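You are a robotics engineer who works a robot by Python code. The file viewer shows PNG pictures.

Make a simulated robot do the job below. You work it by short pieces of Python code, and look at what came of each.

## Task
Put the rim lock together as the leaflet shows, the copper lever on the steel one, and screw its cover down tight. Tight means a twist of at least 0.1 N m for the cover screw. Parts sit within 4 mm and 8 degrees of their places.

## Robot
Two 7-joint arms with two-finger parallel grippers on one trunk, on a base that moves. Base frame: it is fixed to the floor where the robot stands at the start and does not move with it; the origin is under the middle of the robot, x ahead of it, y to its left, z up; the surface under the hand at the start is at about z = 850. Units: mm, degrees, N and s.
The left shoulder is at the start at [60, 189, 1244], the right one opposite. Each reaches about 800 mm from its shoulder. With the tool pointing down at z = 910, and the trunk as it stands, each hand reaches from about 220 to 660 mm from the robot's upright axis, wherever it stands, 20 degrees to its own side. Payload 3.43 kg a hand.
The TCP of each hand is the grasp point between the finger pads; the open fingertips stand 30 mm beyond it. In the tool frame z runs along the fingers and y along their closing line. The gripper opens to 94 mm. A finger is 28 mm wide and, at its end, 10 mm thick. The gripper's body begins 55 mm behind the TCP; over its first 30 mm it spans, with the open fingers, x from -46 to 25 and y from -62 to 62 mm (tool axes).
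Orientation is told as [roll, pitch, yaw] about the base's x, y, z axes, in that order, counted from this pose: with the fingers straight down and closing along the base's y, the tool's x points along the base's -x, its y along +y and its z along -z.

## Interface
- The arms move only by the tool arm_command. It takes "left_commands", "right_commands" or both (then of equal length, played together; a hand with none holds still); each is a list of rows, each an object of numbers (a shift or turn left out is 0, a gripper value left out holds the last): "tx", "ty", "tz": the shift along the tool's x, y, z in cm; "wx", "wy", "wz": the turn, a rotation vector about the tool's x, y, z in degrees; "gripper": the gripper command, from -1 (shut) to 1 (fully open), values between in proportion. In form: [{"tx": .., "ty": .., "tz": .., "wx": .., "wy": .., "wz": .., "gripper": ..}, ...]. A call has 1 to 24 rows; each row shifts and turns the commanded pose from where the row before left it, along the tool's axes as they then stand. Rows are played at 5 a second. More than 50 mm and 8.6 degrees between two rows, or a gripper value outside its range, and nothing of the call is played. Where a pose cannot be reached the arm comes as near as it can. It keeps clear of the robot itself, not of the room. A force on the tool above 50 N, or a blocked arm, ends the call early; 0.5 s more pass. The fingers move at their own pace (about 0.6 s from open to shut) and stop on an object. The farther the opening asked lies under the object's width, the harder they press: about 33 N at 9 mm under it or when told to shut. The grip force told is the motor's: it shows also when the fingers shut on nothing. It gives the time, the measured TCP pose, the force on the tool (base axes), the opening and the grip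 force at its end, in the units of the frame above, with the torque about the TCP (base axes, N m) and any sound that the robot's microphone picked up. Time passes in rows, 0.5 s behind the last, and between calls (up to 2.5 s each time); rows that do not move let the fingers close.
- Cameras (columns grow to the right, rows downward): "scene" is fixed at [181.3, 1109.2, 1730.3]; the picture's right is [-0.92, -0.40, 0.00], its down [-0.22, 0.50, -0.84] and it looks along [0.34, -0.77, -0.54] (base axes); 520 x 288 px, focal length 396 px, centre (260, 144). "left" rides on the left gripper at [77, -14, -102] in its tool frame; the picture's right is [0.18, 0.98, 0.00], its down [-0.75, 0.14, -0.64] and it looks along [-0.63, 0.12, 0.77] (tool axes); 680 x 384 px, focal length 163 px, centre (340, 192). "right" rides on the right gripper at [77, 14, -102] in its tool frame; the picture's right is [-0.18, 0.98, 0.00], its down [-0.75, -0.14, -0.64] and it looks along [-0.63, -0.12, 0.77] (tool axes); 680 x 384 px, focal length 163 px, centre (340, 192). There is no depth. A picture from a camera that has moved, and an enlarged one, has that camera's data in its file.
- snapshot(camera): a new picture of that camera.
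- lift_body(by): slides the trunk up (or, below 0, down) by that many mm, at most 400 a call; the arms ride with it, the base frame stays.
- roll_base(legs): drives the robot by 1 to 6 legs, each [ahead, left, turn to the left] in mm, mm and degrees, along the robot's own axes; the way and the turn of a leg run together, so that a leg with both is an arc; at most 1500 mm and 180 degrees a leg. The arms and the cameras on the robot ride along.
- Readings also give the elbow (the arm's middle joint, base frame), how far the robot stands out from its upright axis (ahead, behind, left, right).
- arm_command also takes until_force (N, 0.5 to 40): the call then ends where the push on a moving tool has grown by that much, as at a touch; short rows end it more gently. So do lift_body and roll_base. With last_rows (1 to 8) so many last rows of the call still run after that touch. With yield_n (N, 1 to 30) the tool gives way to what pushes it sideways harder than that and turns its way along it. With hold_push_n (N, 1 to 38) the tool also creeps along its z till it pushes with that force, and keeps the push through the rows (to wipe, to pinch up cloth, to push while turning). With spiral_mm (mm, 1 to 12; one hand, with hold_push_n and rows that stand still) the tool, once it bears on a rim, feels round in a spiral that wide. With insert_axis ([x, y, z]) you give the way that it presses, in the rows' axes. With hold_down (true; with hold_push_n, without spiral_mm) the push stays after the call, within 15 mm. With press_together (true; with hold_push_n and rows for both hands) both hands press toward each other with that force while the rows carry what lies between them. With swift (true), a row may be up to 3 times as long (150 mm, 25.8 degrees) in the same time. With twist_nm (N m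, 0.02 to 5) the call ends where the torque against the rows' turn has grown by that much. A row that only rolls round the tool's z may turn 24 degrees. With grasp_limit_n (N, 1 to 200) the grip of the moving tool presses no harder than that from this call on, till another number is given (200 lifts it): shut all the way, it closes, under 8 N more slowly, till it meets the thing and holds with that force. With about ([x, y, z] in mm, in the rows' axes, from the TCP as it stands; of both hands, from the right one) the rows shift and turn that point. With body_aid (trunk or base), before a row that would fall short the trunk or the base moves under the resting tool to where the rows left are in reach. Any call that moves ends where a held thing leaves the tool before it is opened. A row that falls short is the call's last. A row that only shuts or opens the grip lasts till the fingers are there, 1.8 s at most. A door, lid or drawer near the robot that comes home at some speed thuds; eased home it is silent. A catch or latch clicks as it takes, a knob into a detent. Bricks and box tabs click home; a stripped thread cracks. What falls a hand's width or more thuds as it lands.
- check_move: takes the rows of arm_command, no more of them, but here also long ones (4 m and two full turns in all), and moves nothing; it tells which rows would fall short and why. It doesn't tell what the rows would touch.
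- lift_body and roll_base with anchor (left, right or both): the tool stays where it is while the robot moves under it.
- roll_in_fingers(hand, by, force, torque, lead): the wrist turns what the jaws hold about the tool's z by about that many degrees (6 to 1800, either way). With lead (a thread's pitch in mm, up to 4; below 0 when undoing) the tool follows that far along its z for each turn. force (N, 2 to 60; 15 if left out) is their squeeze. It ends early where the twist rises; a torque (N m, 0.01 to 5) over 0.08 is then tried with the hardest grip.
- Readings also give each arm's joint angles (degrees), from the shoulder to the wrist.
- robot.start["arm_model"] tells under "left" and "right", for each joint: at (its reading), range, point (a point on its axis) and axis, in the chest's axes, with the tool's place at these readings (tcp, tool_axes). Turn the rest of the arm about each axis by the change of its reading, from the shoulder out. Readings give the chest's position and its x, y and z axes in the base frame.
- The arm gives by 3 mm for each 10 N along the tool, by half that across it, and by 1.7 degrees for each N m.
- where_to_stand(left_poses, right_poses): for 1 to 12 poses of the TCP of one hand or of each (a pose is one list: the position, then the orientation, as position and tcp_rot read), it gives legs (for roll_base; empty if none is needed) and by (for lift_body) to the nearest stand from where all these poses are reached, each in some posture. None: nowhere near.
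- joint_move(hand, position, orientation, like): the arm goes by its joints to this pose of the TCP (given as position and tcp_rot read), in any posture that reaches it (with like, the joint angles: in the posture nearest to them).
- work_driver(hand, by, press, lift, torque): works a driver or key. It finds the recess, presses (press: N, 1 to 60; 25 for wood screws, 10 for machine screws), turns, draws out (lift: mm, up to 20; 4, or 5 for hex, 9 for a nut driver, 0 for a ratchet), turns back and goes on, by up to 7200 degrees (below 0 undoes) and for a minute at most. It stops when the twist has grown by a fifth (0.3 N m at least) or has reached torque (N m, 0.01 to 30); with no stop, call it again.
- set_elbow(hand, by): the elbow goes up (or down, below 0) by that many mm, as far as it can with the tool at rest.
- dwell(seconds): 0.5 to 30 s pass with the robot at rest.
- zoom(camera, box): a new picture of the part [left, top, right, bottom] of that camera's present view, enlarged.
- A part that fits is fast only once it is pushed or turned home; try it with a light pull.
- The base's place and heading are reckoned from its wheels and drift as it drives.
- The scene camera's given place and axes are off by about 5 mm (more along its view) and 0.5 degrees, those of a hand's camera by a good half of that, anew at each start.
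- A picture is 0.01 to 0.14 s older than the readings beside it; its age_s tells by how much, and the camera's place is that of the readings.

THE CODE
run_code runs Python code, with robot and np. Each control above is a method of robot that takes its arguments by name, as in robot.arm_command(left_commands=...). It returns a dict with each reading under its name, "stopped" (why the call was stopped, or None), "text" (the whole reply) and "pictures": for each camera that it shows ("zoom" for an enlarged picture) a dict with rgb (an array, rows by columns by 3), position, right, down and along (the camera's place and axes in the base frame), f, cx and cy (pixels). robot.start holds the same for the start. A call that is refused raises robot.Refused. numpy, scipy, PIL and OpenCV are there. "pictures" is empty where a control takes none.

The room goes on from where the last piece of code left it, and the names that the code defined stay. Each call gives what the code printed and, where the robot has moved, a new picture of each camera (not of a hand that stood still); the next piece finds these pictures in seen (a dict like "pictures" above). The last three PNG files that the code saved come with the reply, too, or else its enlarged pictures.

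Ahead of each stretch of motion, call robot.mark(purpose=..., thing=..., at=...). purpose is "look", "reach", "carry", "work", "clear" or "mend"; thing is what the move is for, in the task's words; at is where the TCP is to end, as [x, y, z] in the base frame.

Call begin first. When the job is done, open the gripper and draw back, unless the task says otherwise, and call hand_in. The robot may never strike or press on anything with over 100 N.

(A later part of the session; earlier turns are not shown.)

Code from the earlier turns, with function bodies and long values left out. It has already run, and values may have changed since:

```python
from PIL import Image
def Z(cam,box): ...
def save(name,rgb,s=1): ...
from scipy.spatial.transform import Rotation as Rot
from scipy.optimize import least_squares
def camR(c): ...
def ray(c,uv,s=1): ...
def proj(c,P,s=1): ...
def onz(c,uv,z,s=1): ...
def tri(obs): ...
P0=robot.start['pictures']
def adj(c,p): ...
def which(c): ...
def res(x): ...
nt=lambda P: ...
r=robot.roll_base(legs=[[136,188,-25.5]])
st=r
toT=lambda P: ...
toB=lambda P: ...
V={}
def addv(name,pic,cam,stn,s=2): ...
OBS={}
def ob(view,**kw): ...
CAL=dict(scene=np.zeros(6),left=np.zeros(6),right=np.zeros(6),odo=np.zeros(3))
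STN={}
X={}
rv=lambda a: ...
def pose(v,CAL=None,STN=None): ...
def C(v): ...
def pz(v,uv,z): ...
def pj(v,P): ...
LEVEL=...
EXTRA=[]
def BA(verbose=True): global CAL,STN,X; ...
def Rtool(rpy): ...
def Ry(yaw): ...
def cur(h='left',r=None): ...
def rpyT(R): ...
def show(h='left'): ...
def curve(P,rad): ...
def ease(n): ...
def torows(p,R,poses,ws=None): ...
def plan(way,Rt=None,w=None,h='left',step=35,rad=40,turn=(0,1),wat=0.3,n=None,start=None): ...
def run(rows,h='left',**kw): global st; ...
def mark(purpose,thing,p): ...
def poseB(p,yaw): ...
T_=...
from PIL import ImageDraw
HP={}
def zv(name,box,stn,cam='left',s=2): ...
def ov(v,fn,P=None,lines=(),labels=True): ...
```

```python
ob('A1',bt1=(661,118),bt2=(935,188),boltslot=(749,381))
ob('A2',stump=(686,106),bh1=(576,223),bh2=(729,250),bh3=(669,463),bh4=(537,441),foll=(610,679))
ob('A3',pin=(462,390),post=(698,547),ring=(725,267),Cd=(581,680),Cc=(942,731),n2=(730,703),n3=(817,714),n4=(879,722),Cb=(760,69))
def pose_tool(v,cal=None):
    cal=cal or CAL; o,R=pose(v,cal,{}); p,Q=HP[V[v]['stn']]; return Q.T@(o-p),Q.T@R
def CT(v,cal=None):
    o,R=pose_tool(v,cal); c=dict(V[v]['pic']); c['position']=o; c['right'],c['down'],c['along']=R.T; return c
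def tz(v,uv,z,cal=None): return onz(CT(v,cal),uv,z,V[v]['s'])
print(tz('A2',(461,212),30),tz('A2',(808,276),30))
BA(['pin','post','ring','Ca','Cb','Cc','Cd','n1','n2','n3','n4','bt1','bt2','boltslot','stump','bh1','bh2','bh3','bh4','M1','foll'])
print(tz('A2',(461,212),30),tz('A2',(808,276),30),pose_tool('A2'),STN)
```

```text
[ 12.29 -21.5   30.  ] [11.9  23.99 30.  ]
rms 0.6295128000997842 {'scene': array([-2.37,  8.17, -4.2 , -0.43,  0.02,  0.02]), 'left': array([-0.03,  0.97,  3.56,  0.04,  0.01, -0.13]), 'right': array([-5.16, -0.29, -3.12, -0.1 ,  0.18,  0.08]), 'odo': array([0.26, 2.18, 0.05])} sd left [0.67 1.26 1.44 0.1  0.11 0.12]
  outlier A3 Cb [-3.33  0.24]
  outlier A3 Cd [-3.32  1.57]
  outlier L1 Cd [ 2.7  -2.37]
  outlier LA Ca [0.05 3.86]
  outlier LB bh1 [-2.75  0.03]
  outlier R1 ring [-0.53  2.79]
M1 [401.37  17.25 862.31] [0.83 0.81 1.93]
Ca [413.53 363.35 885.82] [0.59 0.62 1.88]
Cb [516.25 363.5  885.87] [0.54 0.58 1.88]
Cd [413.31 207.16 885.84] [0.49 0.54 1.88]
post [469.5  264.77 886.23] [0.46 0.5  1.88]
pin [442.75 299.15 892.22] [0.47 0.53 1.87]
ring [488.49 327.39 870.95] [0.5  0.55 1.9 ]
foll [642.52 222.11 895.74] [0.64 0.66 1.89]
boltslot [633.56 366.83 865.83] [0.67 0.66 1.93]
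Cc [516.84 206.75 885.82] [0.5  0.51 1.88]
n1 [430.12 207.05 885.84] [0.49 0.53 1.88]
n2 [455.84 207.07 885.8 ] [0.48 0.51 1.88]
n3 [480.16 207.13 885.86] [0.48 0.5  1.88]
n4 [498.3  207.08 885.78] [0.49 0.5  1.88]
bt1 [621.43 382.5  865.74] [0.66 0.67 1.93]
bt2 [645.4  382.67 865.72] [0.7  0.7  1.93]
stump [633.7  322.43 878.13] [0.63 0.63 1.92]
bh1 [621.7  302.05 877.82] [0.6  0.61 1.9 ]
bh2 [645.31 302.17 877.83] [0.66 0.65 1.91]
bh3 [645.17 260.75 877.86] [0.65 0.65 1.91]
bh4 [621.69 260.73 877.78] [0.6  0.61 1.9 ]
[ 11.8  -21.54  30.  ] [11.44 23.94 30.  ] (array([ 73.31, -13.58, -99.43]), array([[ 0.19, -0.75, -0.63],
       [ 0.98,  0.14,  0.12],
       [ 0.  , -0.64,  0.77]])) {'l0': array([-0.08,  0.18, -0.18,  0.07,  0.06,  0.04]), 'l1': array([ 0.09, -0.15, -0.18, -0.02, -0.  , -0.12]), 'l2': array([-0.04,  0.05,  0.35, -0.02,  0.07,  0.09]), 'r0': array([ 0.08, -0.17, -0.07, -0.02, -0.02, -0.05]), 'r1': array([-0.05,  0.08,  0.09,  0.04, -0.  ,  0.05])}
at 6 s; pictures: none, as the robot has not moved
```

```python
import inspect
SSIG={'l1':2.0,'r1':4.0}
def BA(verbose=True):
    global CAL,STN,X
    nm=[k for k in OBS if len({V[v]['stn'] for v in OBS[k]})>=2]
    vs=sorted({v for k in nm for v in OBS[k]}); ss=sorted({V[v]['stn'] for v in vs}-{'S'})
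    idx={v:np.array([i for i,k in enumerate(nm) if v in OBS[k]]) for v in vs}
    uvs={v:np.array([OBS[k][v] for k in nm if v in OBS[k]]) for v in vs}
    def unpack(x):
        cal=dict(scene=x[:6],left=x[6:12],right=x[12:18],odo=x[18:21]); stn={s:x[21+6*i:27+6*i] for i,s in enumerate(ss)}
        return cal,stn,x[21+6*len(ss):].reshape(-1,3)
    def f(x,det=False):
        cal,stn,P=unpack(x); out=[];D={}
        for v in vs:
            o,R=pose(v,cal,stn); q=(P[idx[v]]-o)@R; c=V[v]['pic']
            e=(c['f']*q[:,:2]/q[:,2:]+[c['cx'],c['cy']])*V[v]['s']-uvs[v]
            sg=np.sqrt(1.5**2+(0.2*c['f']*V[v]['s']*np.linalg.norm(q,axis=1,keepdims=True)/q[:,2:]**2)**2)
            e=e/sg; D[v]=e; out.append((e/(1+(e/2.5)**2)**.25).ravel())
        if det: return D
        out+=[cal['scene']/[8,8,8,.6,.6,.6],cal['left']/[2.5,2.5,4,.28,.28,.28],cal['right']/[2.5,2.5,4,.28,.28,.28],cal['odo']/[6,6,.6]]+[stn[s]/[.3,.3,.3,.07,.07,.07]/SSIG.get(s,1) for s in ss]
        Pd=dict(zip(nm,P))
        for g in LEVEL:
            z=np.array([Pd[k][2] for k in g if k in Pd])
            if len(z): out.append((z-z.mean())/.15)
        for e in EXTRA: out.append(np.atleast_1d(e(Pd,cal,stn)))
        return np.concatenate(out)
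    x0=np.r_[CAL['scene'],CAL['left'],CAL['right'],CAL['odo'],np.concatenate([STN.get(s,np.zeros(6)) for s in ss]),np.concatenate([X[k] if k in X else tri([(C(v),uv,V[v]['s']) for v,uv in OBS[k].items()])[0] for k in nm])]
    sol=least_squares(f,x0,max_nfev=25); CAL,STN,P=unpack(sol.x); X=dict(zip(nm,P))
    sd=np.sqrt(np.diag(np.linalg.inv(sol.jac.T@sol.jac)))
    print('rms',np.sqrt(np.mean(sol.fun**2)),CAL,'sd left',sd[6:12])
    for v,e in f(sol.x,True).items():
        for i,ee in zip(idx[v],e):
            if np.abs(ee).max()>2.5: print('  outlier',v,nm[i],ee)
    if verbose:
        for k,s_ in zip(nm,unpack(sd)[2]):
            if verbose is True or k in verbose: print(k,X[k],s_)
EXTRA.append(lambda P,cal,stn:(tz('A2',(461,212),30,cal)[1]+tz('A2',(808,276),30,cal)[1])/2/.3)
KEY=['pin','post','ring','Ca','Cb','Cc','Cd','n1','n2','n3','n4','M1']
BA(KEY+['bt1','bt2','boltslot','stump','bh1','bh2','bh3','bh4','foll'])
print(tz('A2',(461,212),30),tz('A2',(808,276),30),pose_tool('A2')[0],STN)
zv('F2',[222,118,309,166],'S','scene')
def fingers(h='left',w=None,pr=None):
    p,R=pr or cur(h); w=st[h+'_width'] if w is None else w; L=[]
    for sg in(-1,1):
        a,b=sg*w/2,sg*(w/2+10)
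        L.append([p+R@q for q in np.array([[14,a,10],[14,a,30],[-14,a,30],[-14,a,10],[-14,a,30],[-14,b,30],[-14,b,10],[-14,b,30],[14,b,30],[14,b,10],[14,b,30],[14,a,30]])])
    return L
ov('F2','a.png',lines=fingers(),labels=False)
```

```text
rms 0.5654783191165406 {'scene': array([-1.56,  7.9 , -0.93, -0.47,  0.02, -0.  ]), 'left': array([-1.21,  0.83,  4.31,  0.08,  0.09, -0.18]), 'right': array([-5.13, -0.76, -1.36, -0.12,  0.17,  0.1 ]), 'odo': array([-0.52,  2.35,  0.05])} sd left [0.48 1.55 1.75 0.11 0.13 0.13]
  outlier A3 Cd [-2.84  1.55]
  outlier LA Ca [0.13 3.2 ]
  outlier R1 ring [-0.44  2.55]
M1 [401.23  17.16 861.95] [1.01 0.99 2.39]
Ca [413.22 362.63 885.36] [0.68 0.7  2.33]
Cb [515.69 362.75 885.38] [0.55 0.69 2.33]
Cd [413.17 206.65 885.37] [0.62 0.7  2.33]
post [469.13 264.27 885.77] [0.53 0.64 2.33]
pin [442.45 298.54 891.84] [0.56 0.65 2.33]
ring [488.   326.74 870.56] [0.53 0.67 2.36]
foll [641.75 221.8  895.25] [0.6  0.84 2.34]
boltslot [632.73 366.24 865.4 ] [0.58 0.82 2.39]
Cc [516.38 206.37 885.34] [0.56 0.68 2.33]
n1 [429.85 206.53 885.36] [0.61 0.7  2.33]
n2 [455.55 206.66 885.35] [0.58 0.67 2.33]
n3 [479.81 206.71 885.37] [0.56 0.67 2.33]
n4 [497.9  206.71 885.32] [0.56 0.67 2.33]
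bt1 [620.6  381.89 865.33] [0.58 0.82 2.39]
bt2 [644.47 382.07 865.32] [0.61 0.86 2.39]
stump [632.86 321.93 877.72] [0.55 0.79 2.37]
bh1 [620.89 301.6  877.38] [0.53 0.77 2.36]
bh2 [644.45 301.7  877.38] [0.58 0.81 2.36]
bh3 [644.37 260.34 877.4 ] [0.59 0.83 2.36]
bh4 [620.94 260.34 877.33] [0.55 0.79 2.36]
[ 11.65 -22.44  30.  ] [11.35 22.8  30.  ] [ 72.73 -14.68 -98.77] {'l0': array([-0.04,  0.1 , -0.21,  0.06,  0.06,  0.  ]), 'l1': array([-0.12,  0.02, -0.37, -0.02,  0.06, -0.19]), 'l2': array([ 0.05, -0.05,  0.32, -0.04,  0.05,  0.07]), 'r0': array([ 0.04, -0.1 , -0.02,  0.01, -0.01, -0.01]), 'r1': array([-0.32,  0.53,  0.34,  0.05,  0.02,  0.14])}
at 6 s; pictures: a.png
```

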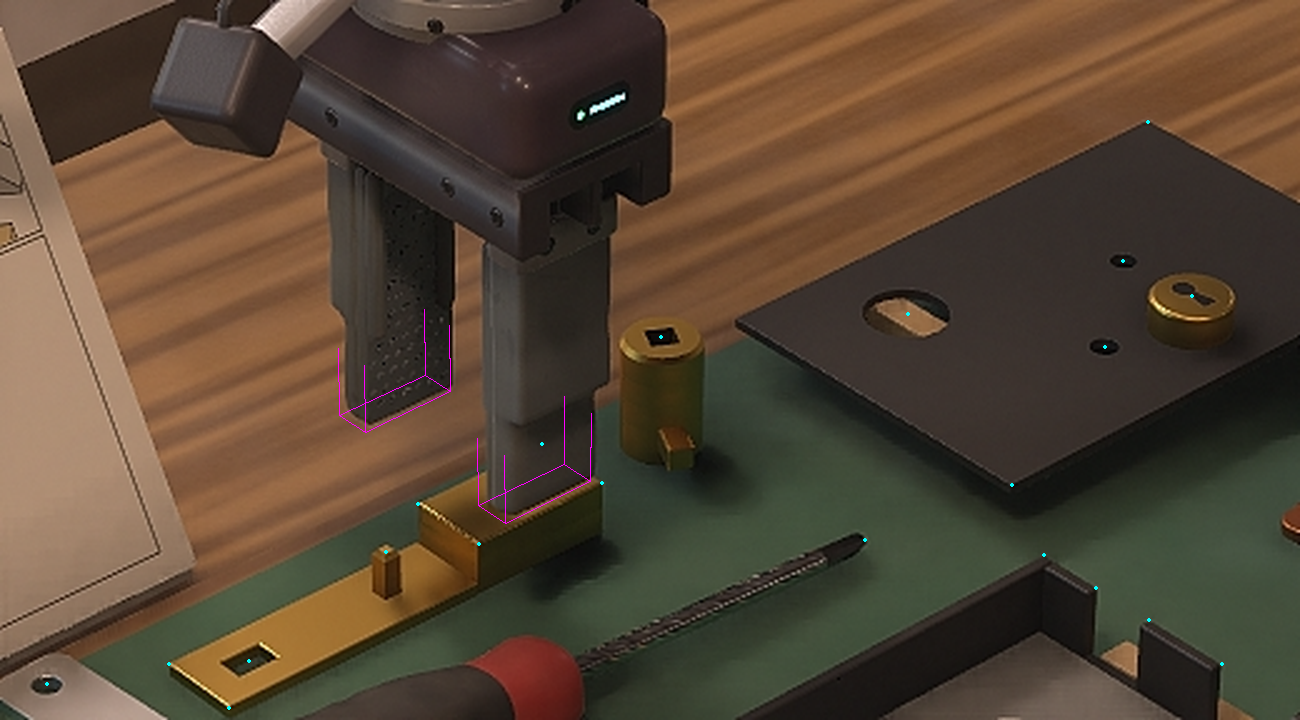

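```python
g=np.array([632.7,296.7,897.])
mark('reach','brass bolt',g)
run(plan([g+[0,0,15],g],-90,step=12,rad=10))
if np.abs(cur()[0]-g)[:2].max()<1.5:
    run([dict(gripper=-1),dict()])
zv('B1',[300,10,430,100],'l3'); zv('B2',[280,100,420,200],'l3')
ov('B1','a.png');ov('B2','b.png')
```

```text
left T pos [633.93 295.24 897.6 ] rpy [  0.1   0.  -90.2] w 43.5 gf 0.1 F [0.15 0.62 0.2 ] M [ 0.03  0.01 -0.02] stopped None q [-11.7, 65.5, 13.4, 66.5, 0.1, 34.4, -78.1]
    left joints allow a turn about the tool's z of: [90.0, -250.0]
left T pos [633.8  295.28 897.7 ] rpy [  0.    0.  -90.3] w 23.2 gf 33.1 F [-0.6   1.27 -0.4 ] M [-0.02  0.01 -0.01] stopped None q [-11.8, 65.5, 13.4, 66.4, 0.0, 34.5, -78.1]
    left joints allow a turn about the tool's z of: [90.0, -250.0]
at 8 s; pictures: scene, left, a.png, b.png
```

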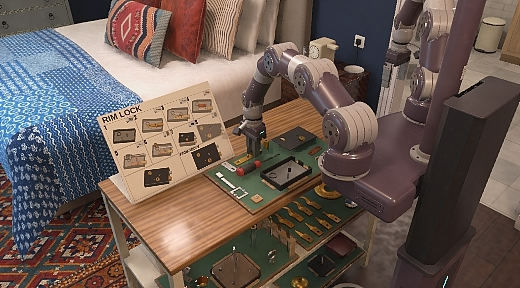

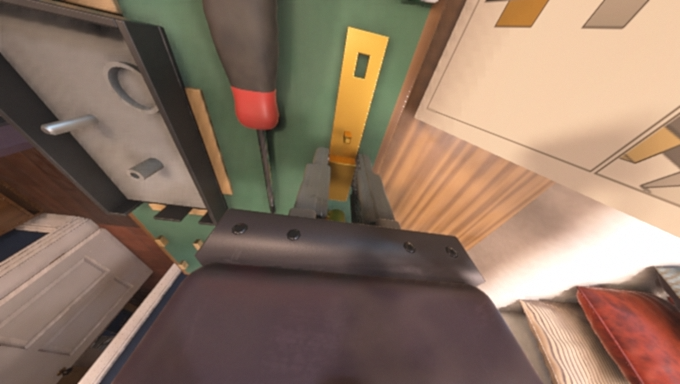

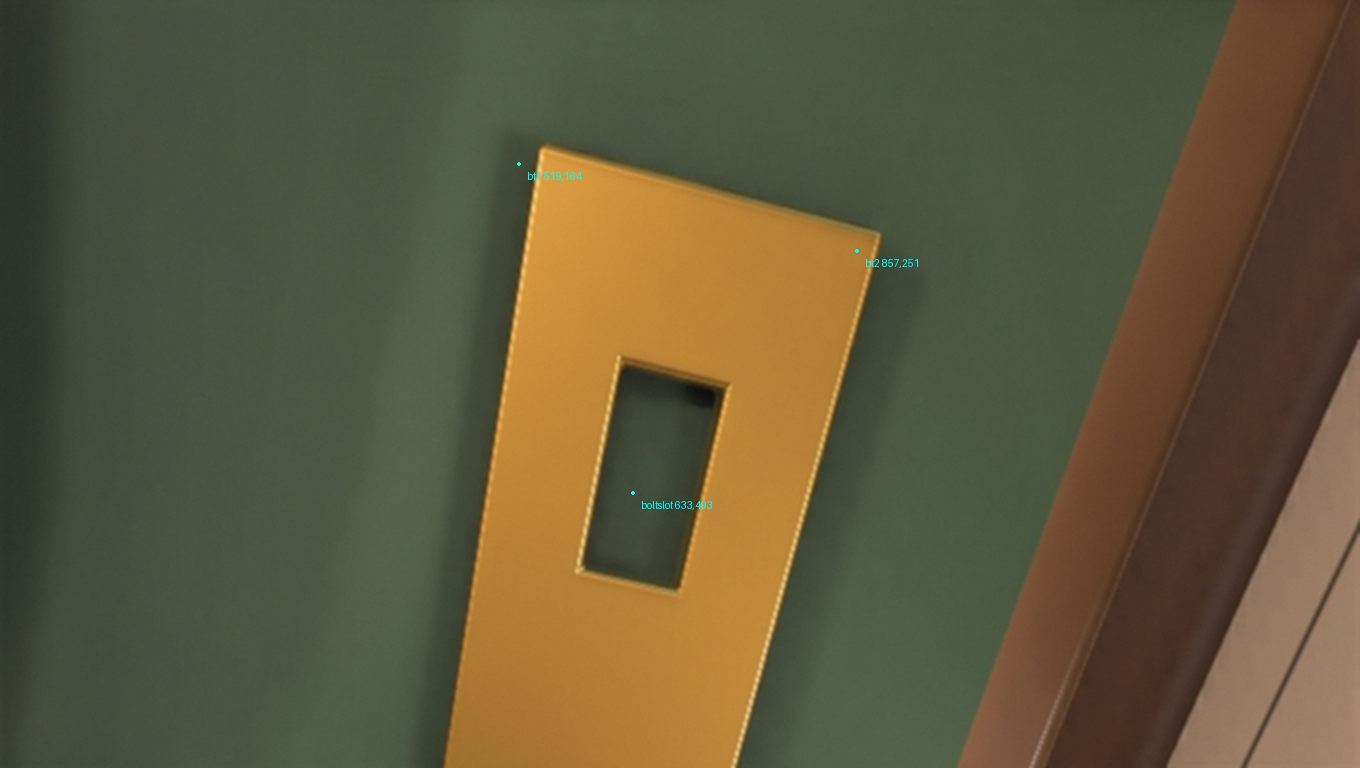

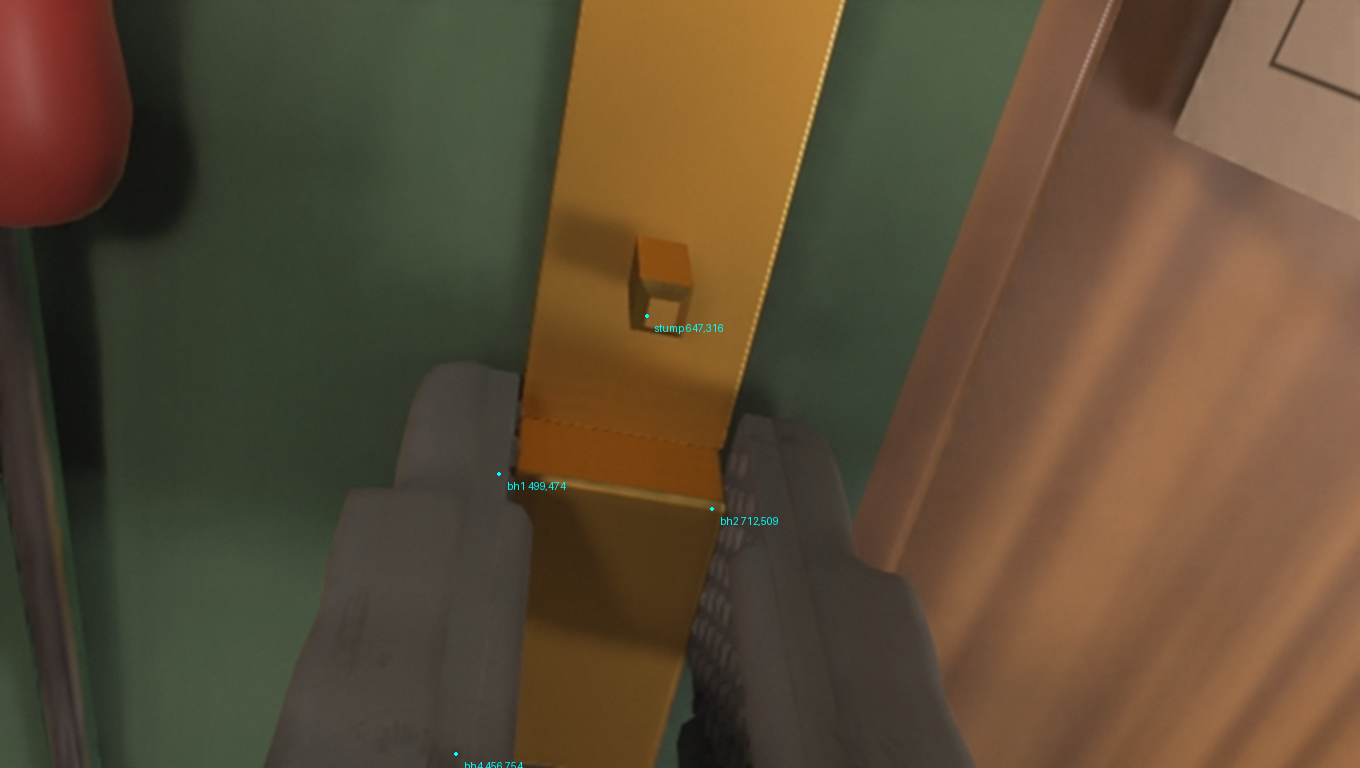

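```python
Z0=dict(scene=np.zeros(6),left=np.zeros(6),right=np.zeros(6),odo=np.zeros(3))
HP['l0']=cur('left',robot.start); HP['l1']=cur('left',r); HP['r0']=cur('right',robot.start); HP['r1']=cur('right',r)
for v in ('L1','LA','A1','A2','B1','R1','RA'):
    o,R=pose_tool(v,Z0); print(v,o,Rot.from_matrix(R).as_euler('xyz',degrees=True))
zv('B3',[20,30,250,235],'l3'); ov('B3','a.png')
sn=robot.snapshot(camera='left'); print(sn['text'], sn['pictures']['left']['position'],V['B1']['pic']['position'],V['B3']['pic']['position'])
```

```text
L1 [  79.3   -15.48 -103.67] [-39.91   0.11  79.5 ]
LA [  78.39  -13.67 -101.76] [-39.91   0.03  79.25]
A1 [  76.3   -14.12 -101.53] [-40.     0.01  79.35]
A2 [  76.3   -14.12 -101.53] [-40.     0.01  79.35]
B1 [  77.97  -14.07 -102.2 ] [-39.9   -0.06  79.12]
R1 [  77.32   15.7  -101.04] [-39.91  -0.06 100.58]
RA [ 76.69  14.93 -99.56] [-40.06   0.   100.81]
taken [720.2  72.5 999.9] [720.2  72.5 999.9] [720.2  72.5 999.9]
at 8 s; pictures: a.png
```

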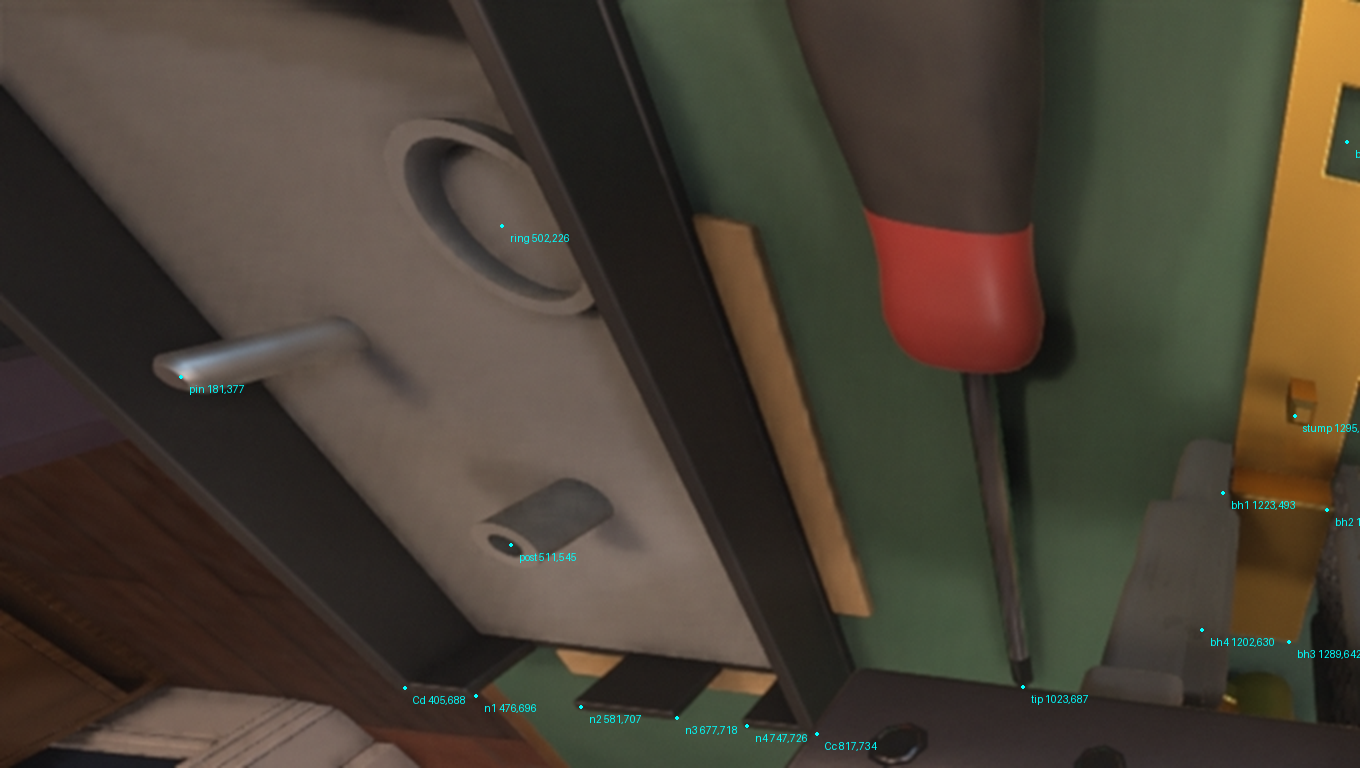

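```python
ob('B3',pin=(169,373),post=(505,545),Cd=(405,682),n2=(574,705),n3=(675,716),n4=(742,723))
CMD={'left':(np.array([633.4,295.9,897.2]),Rtool([0,-.07,-90.2]))}; LOG=[]
MNT={'left':np.array([77,-14,-102.]),'right':np.array([77,14,-102.])}
def run(rows,h='left',**kw):
    global st
    for i in range(0,len(rows),24):
        part=rows[i:i+24]
        st=robot.arm_command(**{h+'_commands':part},**kw)
        p,R=CMD[h]
        for q in part:
            p=p+R@np.array([q.get(k,0) for k in('tx','ty','tz')])*10; R=R@rv([q.get(k,0) for k in('wx','wy','wz')])
        CMD[h]=(p,R)
        if st['stopped']: break
    show(h); pm,Rm=cur(h); p,R=CMD[h]
    pc=toT(st['pictures'][h]['position'])-R@MNT[h] if h in st['pictures'] else pm
    print('    cmd',p,rpyT(R),'meas-cmd',pm-p,'cam-cmd',pc-p); LOG.append((h,p,R,pm,Rm,pc))
    return st
def go(way,Rt=None,w=None,h='left',step=35,rad=40,turn=(0,1),wat=.3,n=None,**kw):
    return run(plan(way,Rt,w,h,step,rad,turn,wat,n,start=CMD[h]),h,**kw)
mark('carry','brass bolt',[442.6,228.2,900.5])
go([[633.4,295.9,960],[442.6,228.2,965],[442.6,228.2,934]],-90,step=28,rad=35)
zv('C1',[235,15,455,150],'l4'); zv('C2',[270,100,470,215],'l4'); zv('C3',[300,10,430,100],'l4')
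ov('C1','a.png');ov('C2','b.png');ov('C3','c.png')
```

```text
left T pos [443.03 229.   934.2 ] rpy [  0.    0.  -90.3] w 23.2 gf 32.9 F [ 0.54  0.26 -2.5 ] M [ 0.   -0.01 -0.01] stopped None q [-30.1, 36.5, 30.8, 103.0, -0.1, 9.6, -59.6]
    left joints allow a turn about the tool's z of: [110.0, -230.0]
    cmd [442.6 228.2 934. ] [  0.   0. -90.] meas-cmd [0.43 0.8  0.2 ] cam-cmd [0.43 0.8  0.2 ]
at 11 s; pictures: scene, left, a.png, b.png, c.png
```

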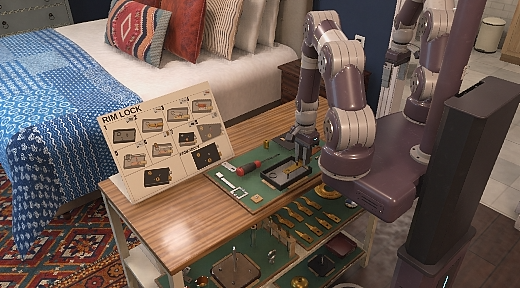

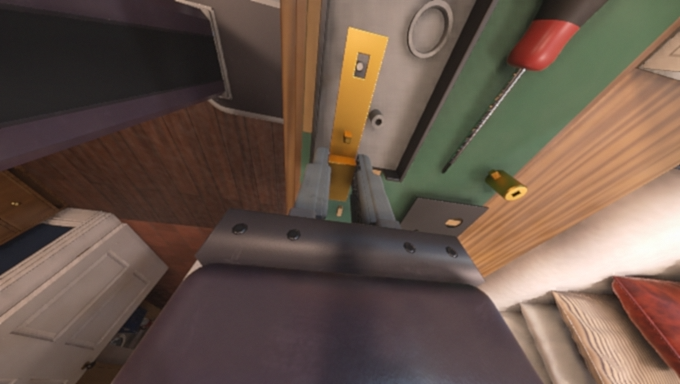

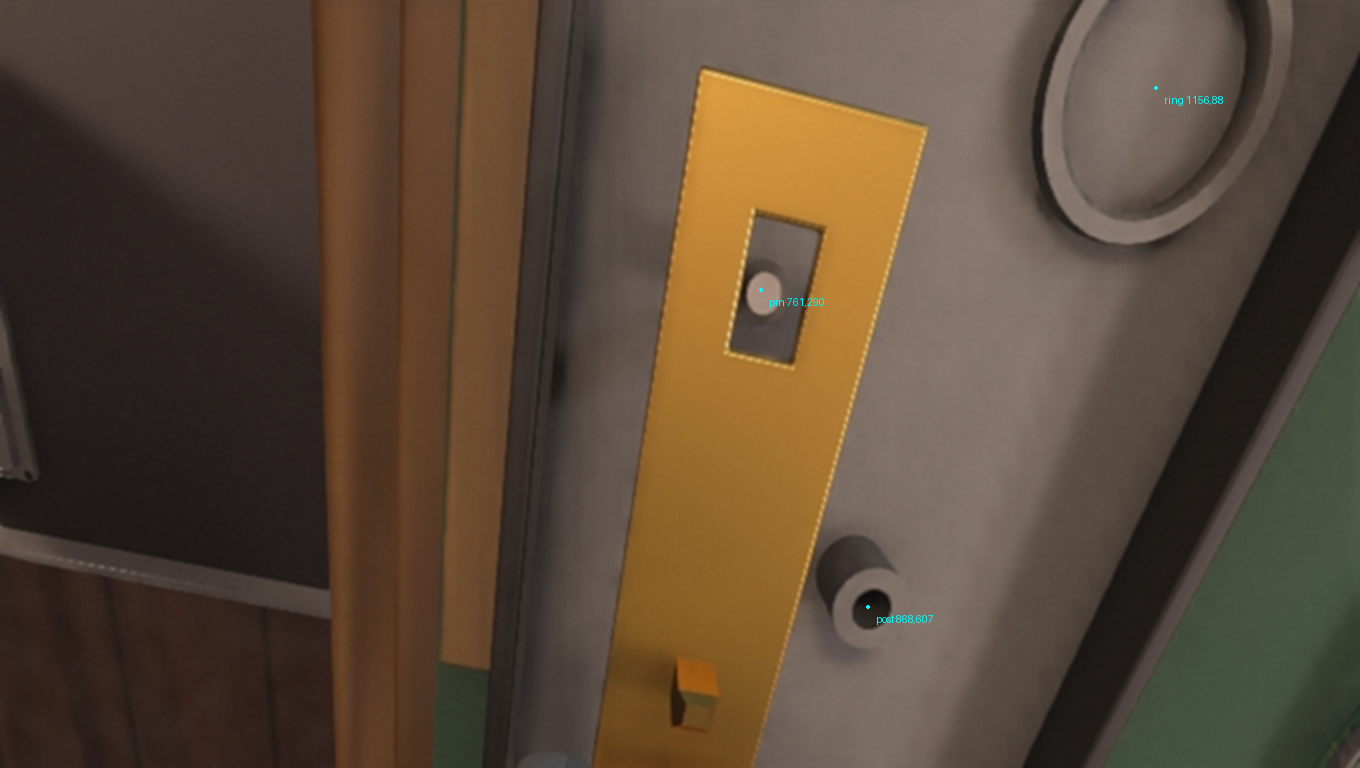

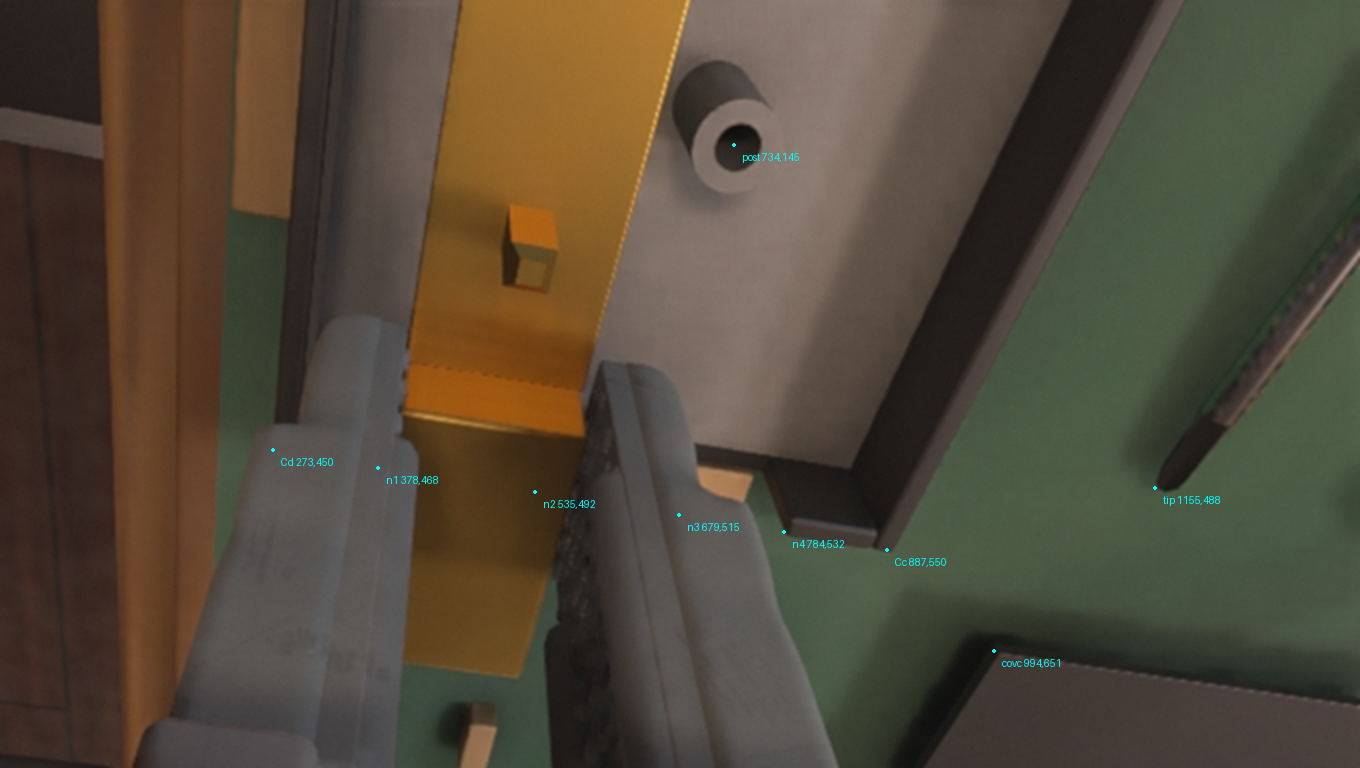

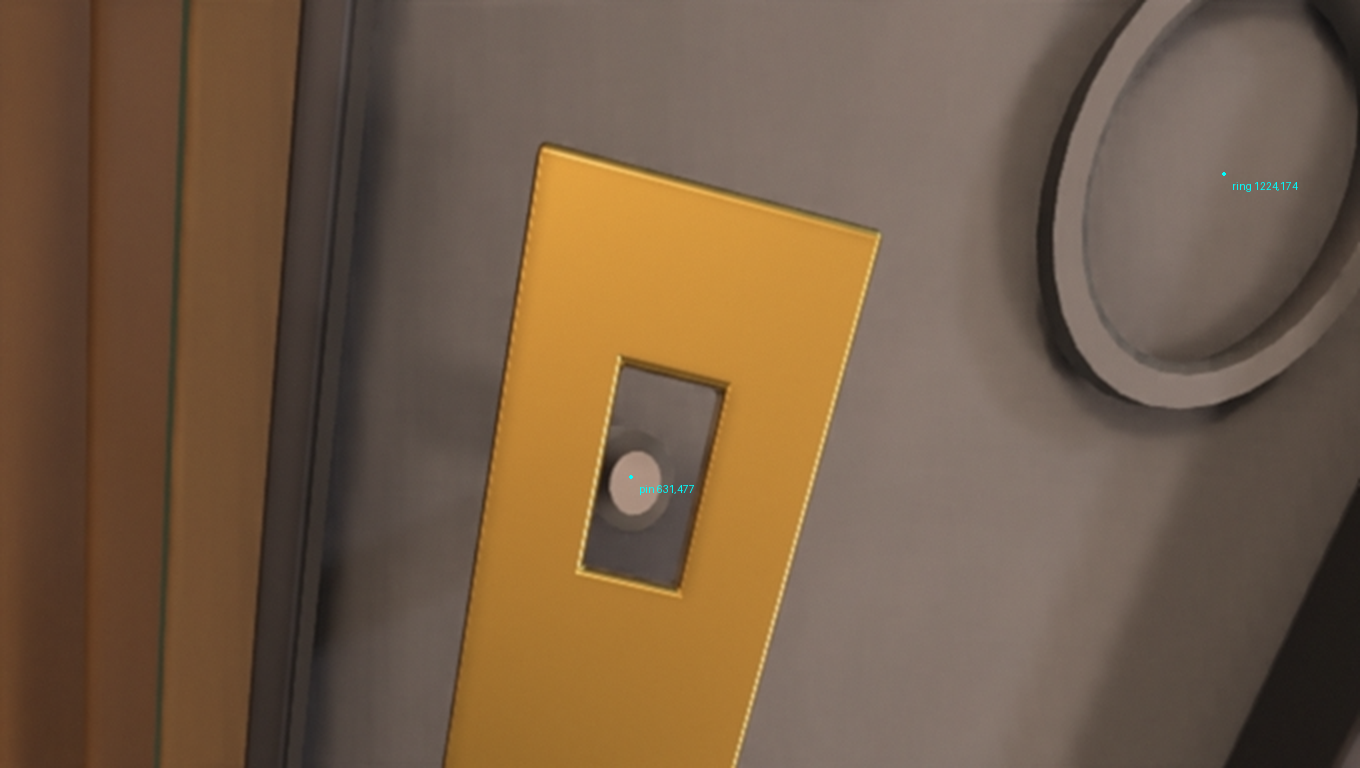

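```python
zv('C4',[390,0,530,75],'l4'); zv('C5',[380,150,540,240],'l4')
ob('C3',pin=(635,482)); ob('C2',post=(738,148),n4=(786,533),Cc=(889,550),covc=(999,651))
for s_ in ('l0','r0','l1','l2','l3','l4'): SSIG[s_]=np.array([3,3,3,1.5,1.5,1.5])
BA(KEY)
def fitpart(model,obs,tilt=0.3,z=None):
    ks=list(model); c0=np.mean([model[k] for k in ks],0)
    def T(x): return {k:rv(x[3:])@(np.array(model[k])-c0)+c0+x[:3] for k in ks}
    def f(x):
        M=T(x); o=[(pj(v,M[k])-uv)/2 for v,k,uv in obs]+[x[3:5]/tilt]
        if z is not None: o.append([(M[z[0]][2]-z[1])/z[2]])
        return np.concatenate(o)
    v,k,uv=obs[0]; best=None
    for y0 in (0,90,-90):
        s=least_squares(f,np.r_[pz(v,uv,z[1] if z else 900)-model[k],0,0,y0])
        if best is None or s.cost<best.cost: best=s
    print('fit',best.x,'res',best.fun); return T(best.x)
bm={k:X[k] for k in ['bt1','bt2','boltslot','stump','bh1','bh2','bh3','bh4']}
M=fitpart(bm,[('C3','boltslot',(651,482)),('C3','bt1',(540,142)),('C3','bt2',(883,231)),('C2','stump',(531,274)),('C2','bh1',(400,410)),('C2','bh2',(586,437)),('C2','bh3',(521,678))])
for k in M: print(k,M[k])
print(STN['l4']); ov('C4','a.png'); ov('C5','b.png')
```

```text
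rms 0.5538011733388486 {'scene': array([ 0.46,  7.45,  1.73, -0.46, -0.06, -0.02]), 'left': array([-1.07,  0.74,  3.75,  0.  ,  0.01, -0.21]), 'right': array([-3.14, -0.23, -2.06, -0.1 ,  0.18,  0.06]), 'odo': array([0.51, 2.34, 0.08])} sd left [0.46 1.55 1.83 0.11 0.12 0.13]
  outlier LA Ca [0.12 3.12]
  outlier R1 ring [-0.39  2.51]
M1 [401.7   18.37 863.35] [1.02 1.14 2.43]
Ca [413.25 362.71 886.76] [0.75 0.8  2.38]
Cb [515.47 362.97 886.78] [0.69 0.82 2.38]
Cd [413.46 207.26 886.72] [0.69 0.81 2.37]
post [469.16 264.64 887.28] [0.63 0.76 2.38]
pin [442.44 298.86 893.34] [0.64 0.75 2.37]
ring [487.89 327.02 872.  ] [0.66 0.79 2.41]
Cc [516.24 207.07 886.73] [0.67 0.82 2.37]
n1 [430.01 207.18 886.77] [0.69 0.82 2.37]
n2 [455.5  207.35 886.8 ] [0.67 0.81 2.37]
n3 [479.88 207.33 886.78] [0.66 0.81 2.37]
n4 [497.78 207.37 886.74] [0.65 0.81 2.37]
fit [-189.63  -67.13   37.71    0.18    0.04    0.06] res [ 0.98 -1.19 -0.6   0.76 -0.37  0.1   0.24 -1.29  0.24  0.27  0.69  1.86 -1.21 -0.35  0.61  0.12]
bt1 [430.48 315.03 904.68]
bt2 [454.29 315.24 904.66]
boltslot [442.61 299.44 904.7 ]
stump [442.83 255.23 916.85]
bh1 [430.92 234.94 916.47]
bh2 [454.42 235.08 916.45]
bh3 [454.41 193.85 916.34]
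bh4 [431.05 193.79 916.29]
[-0.24  0.29  0.49 -0.01 -0.   -0.02]
at 11 s; pictures: a.png, b.png
```

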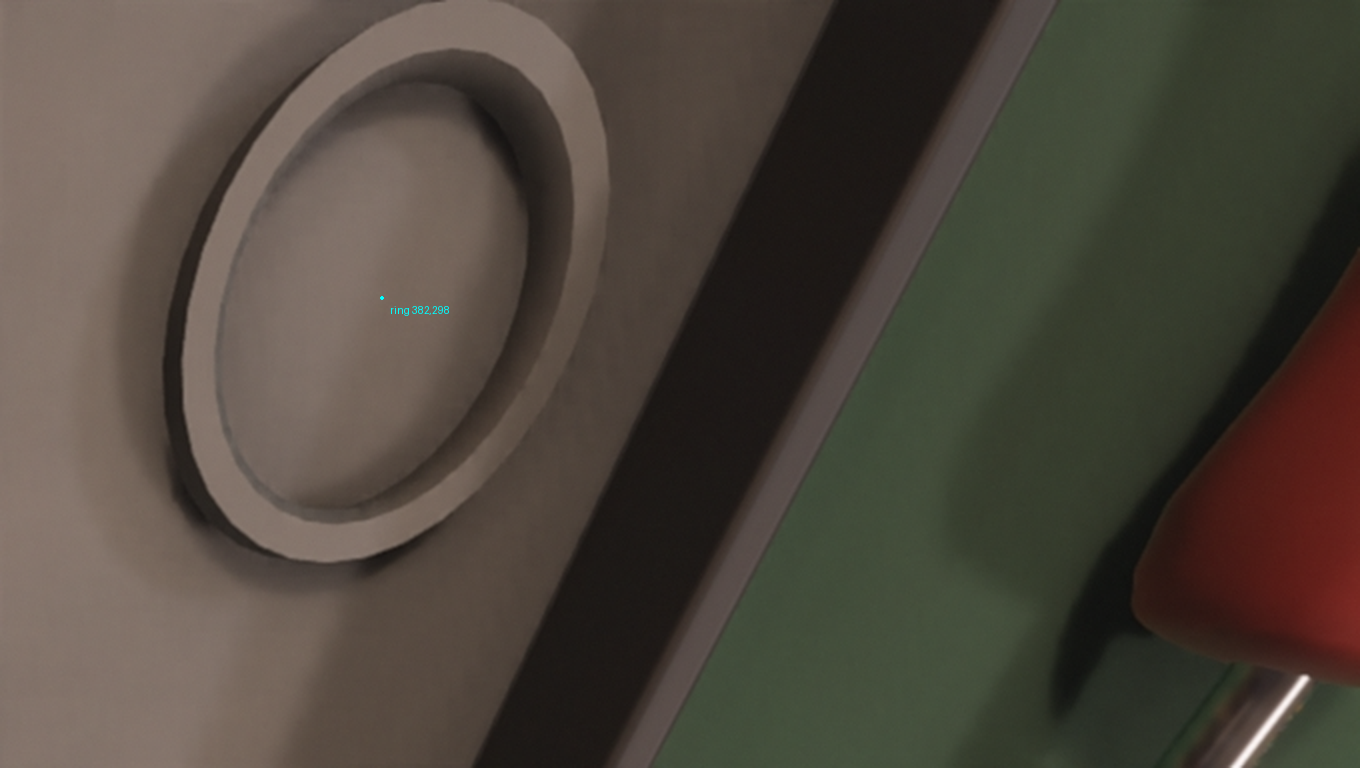

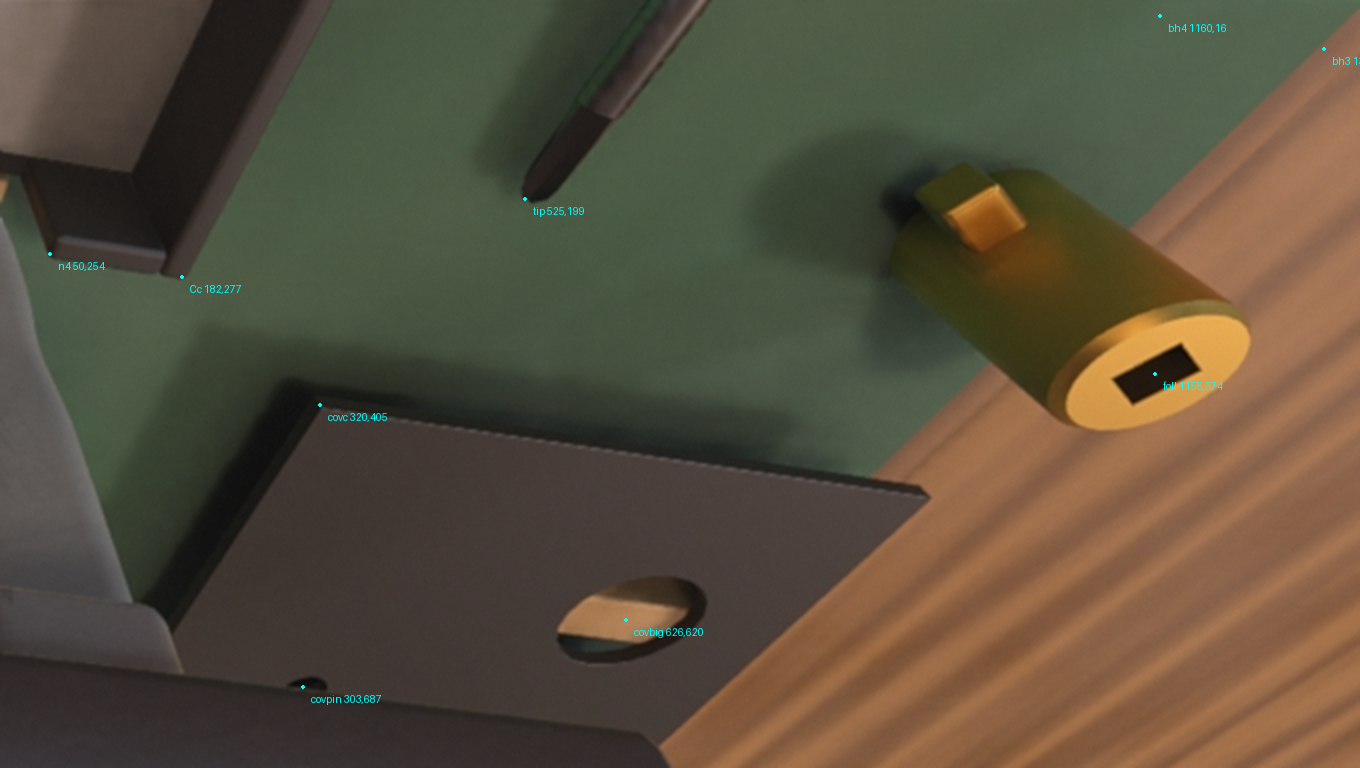

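```python
ob('C5',foll=(1157,374),covbig=(632,620),cov4=(930,498))
mark('carry','brass bolt',[442.5,227.6,899.2])
go([[442.5,227.6,929],[442.5,227.6,897.5]],step=5,rad=2,until_force=4)
zv('D1',[280,5,500,200],'l5'); zv('D2',[245,148,332,196],'S','scene'); ov('D1','a.png');ov('D2','b.png',P={})
```

```text
left T pos [443.61 226.84 901.4 ] rpy [  0.    0.  -90.2] w 23.2 gf 33.2 F [0.64 0.52 0.3 ] M [-0.02  0.   -0.03] stopped stopped in row 10 (left hand): the force on the tool changed by as much as was asked; the commanded pose now lies on the row's line, as far along as the tool got q [-30.2, 42.1, 32.1, 99.0, 0.0, 6.6, -59.6]
    left joints allow a turn about the tool's z of: [110.0, -230.0]
    stopped in row 10 (left hand): the force on the tool changed by as much as was asked; the commanded pose now lies on the row's line, as far along as the tool got
    cmd [442.5 227.6 897.5] [  0.   0. -90.] meas-cmd [ 1.11 -0.76  3.9 ] cam-cmd [ 1.11 -0.76  3.9 ]
at 14 s; pictures: scene, left, a.png, b.png
```

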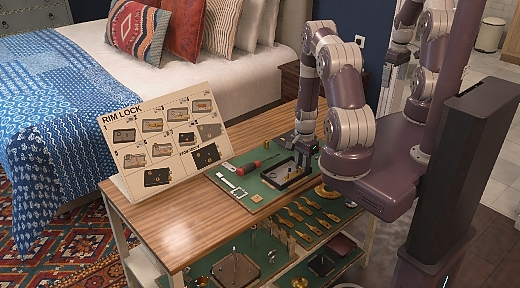

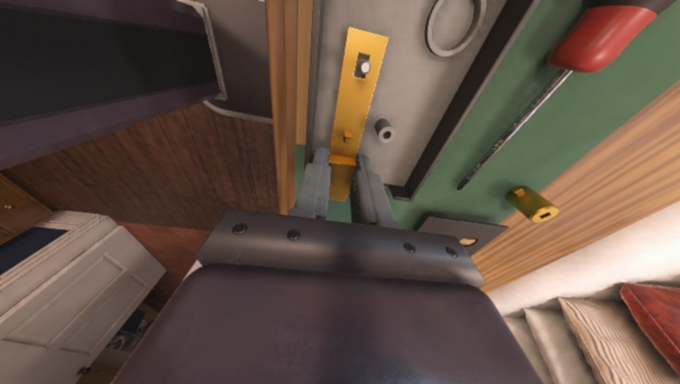

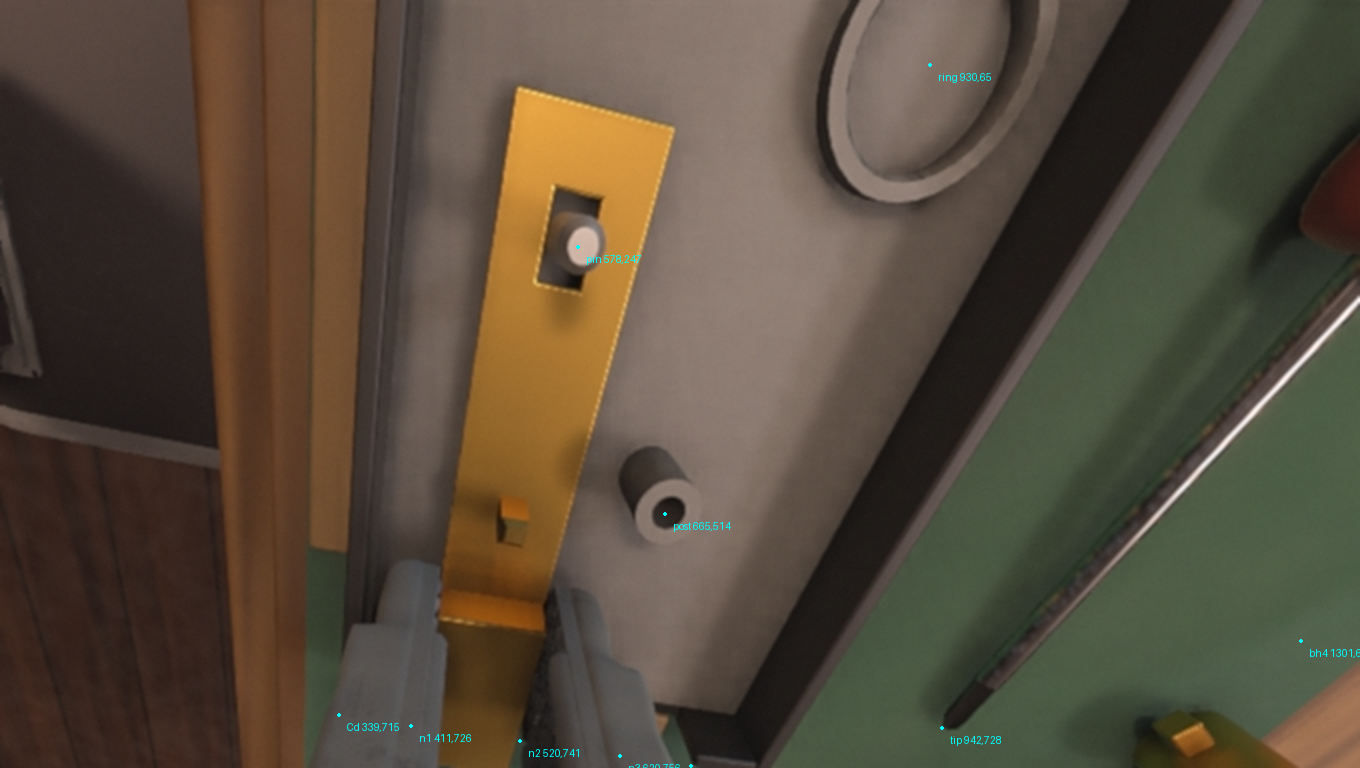

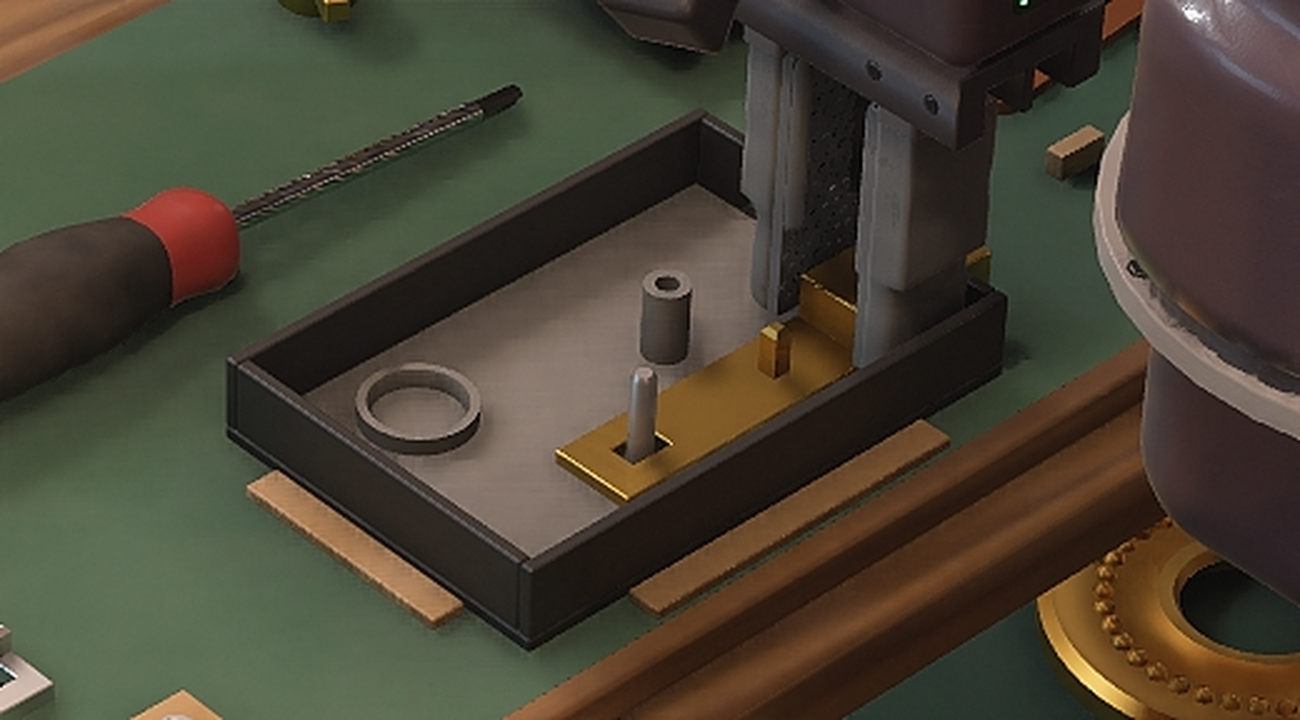

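```python
ob('D1',pin=(583,246),post=(668,513))
def camtcp(v,h='left'): return V[v]['o']-CMD[h][1]@MNT[h]
print(camtcp('D1'))
CMD['left']=(np.array([442.5,227.6,(901.4+camtcp('D1')[2])/2]),CMD['left'][1])
addv('S0',P0['scene'],'scene','S',1)
b=pz('S0',(235,155),851); o,d=ray(C('S0'),(211,81)); print('leaflet',b,o+d*(b[1]-o[1])/d[1])
u=X['sthole']-X['stwin']; u/=np.linalg.norm(u); yw=np.degrees(np.arctan2(u[1],u[0])); g=X['sthole']-12*u; print(g,yw)
mark('clear','brass bolt',[442.5,227.6,960])
run([dict(gripper=28/47-1)])
mark('reach','steel lever',[g[0],g[1],894])
go([[442.5,227.6,975],[g[0],g[1],975],[g[0],g[1],915]],yw,36,step=30,rad=40,turn=(.15,.88))
zv('E1',[275,60,425,200],'l6'); zv('E2',[60,0,400,190],'l6'); zv('E3',[360,0,600,200],'l6')
ov('E1','a.png');ov('E2','b.png');ov('E3','c.png')
```

```text
[443.62 227.4  901.9 ]
leaflet [695.6  334.96 851.  ] [ 824.49  334.96 1115.97]
[644.6  409.69 867.26] 3.591681125638171
left T pos [442.85 228.91 901.6 ] rpy [  0.    0.1 -90.2] w 28.4 gf 0.0 F [ 0.04 -0.09  0.3 ] M [-0.02 -0.03  0.01] stopped None q [-30.2, 42.0, 32.2, 99.2, -0.2, 6.6, -59.3]
    left joints allow a turn about the tool's z of: [110.0, -230.0]
    cmd [442.5  227.6  901.65] [  0.   0. -90.] meas-cmd [ 0.35  1.31 -0.05] cam-cmd [ 0.35  1.31 -0.05]
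left T pos [644.92 410.04 915.2 ] rpy [0.1 0.2 3.6] w 36.5 gf 0.1 F [ 0.57 -0.73 -0.3 ] M [ 0.02 -0.01 -0.03] stopped None q [1.7, 62.2, 15.1, 66.6, 0.0, 36.2, 2.2]
    left joints allow a turn about the tool's z of: [170.0, -170.0]
    cmd [644.6  409.69 915.  ] [0.   0.   3.59] meas-cmd [0.32 0.35 0.2 ] cam-cmd [0.32 0.35 0.2 ]
at 18 s; pictures: scene, left, a.png, b.png, c.png
```

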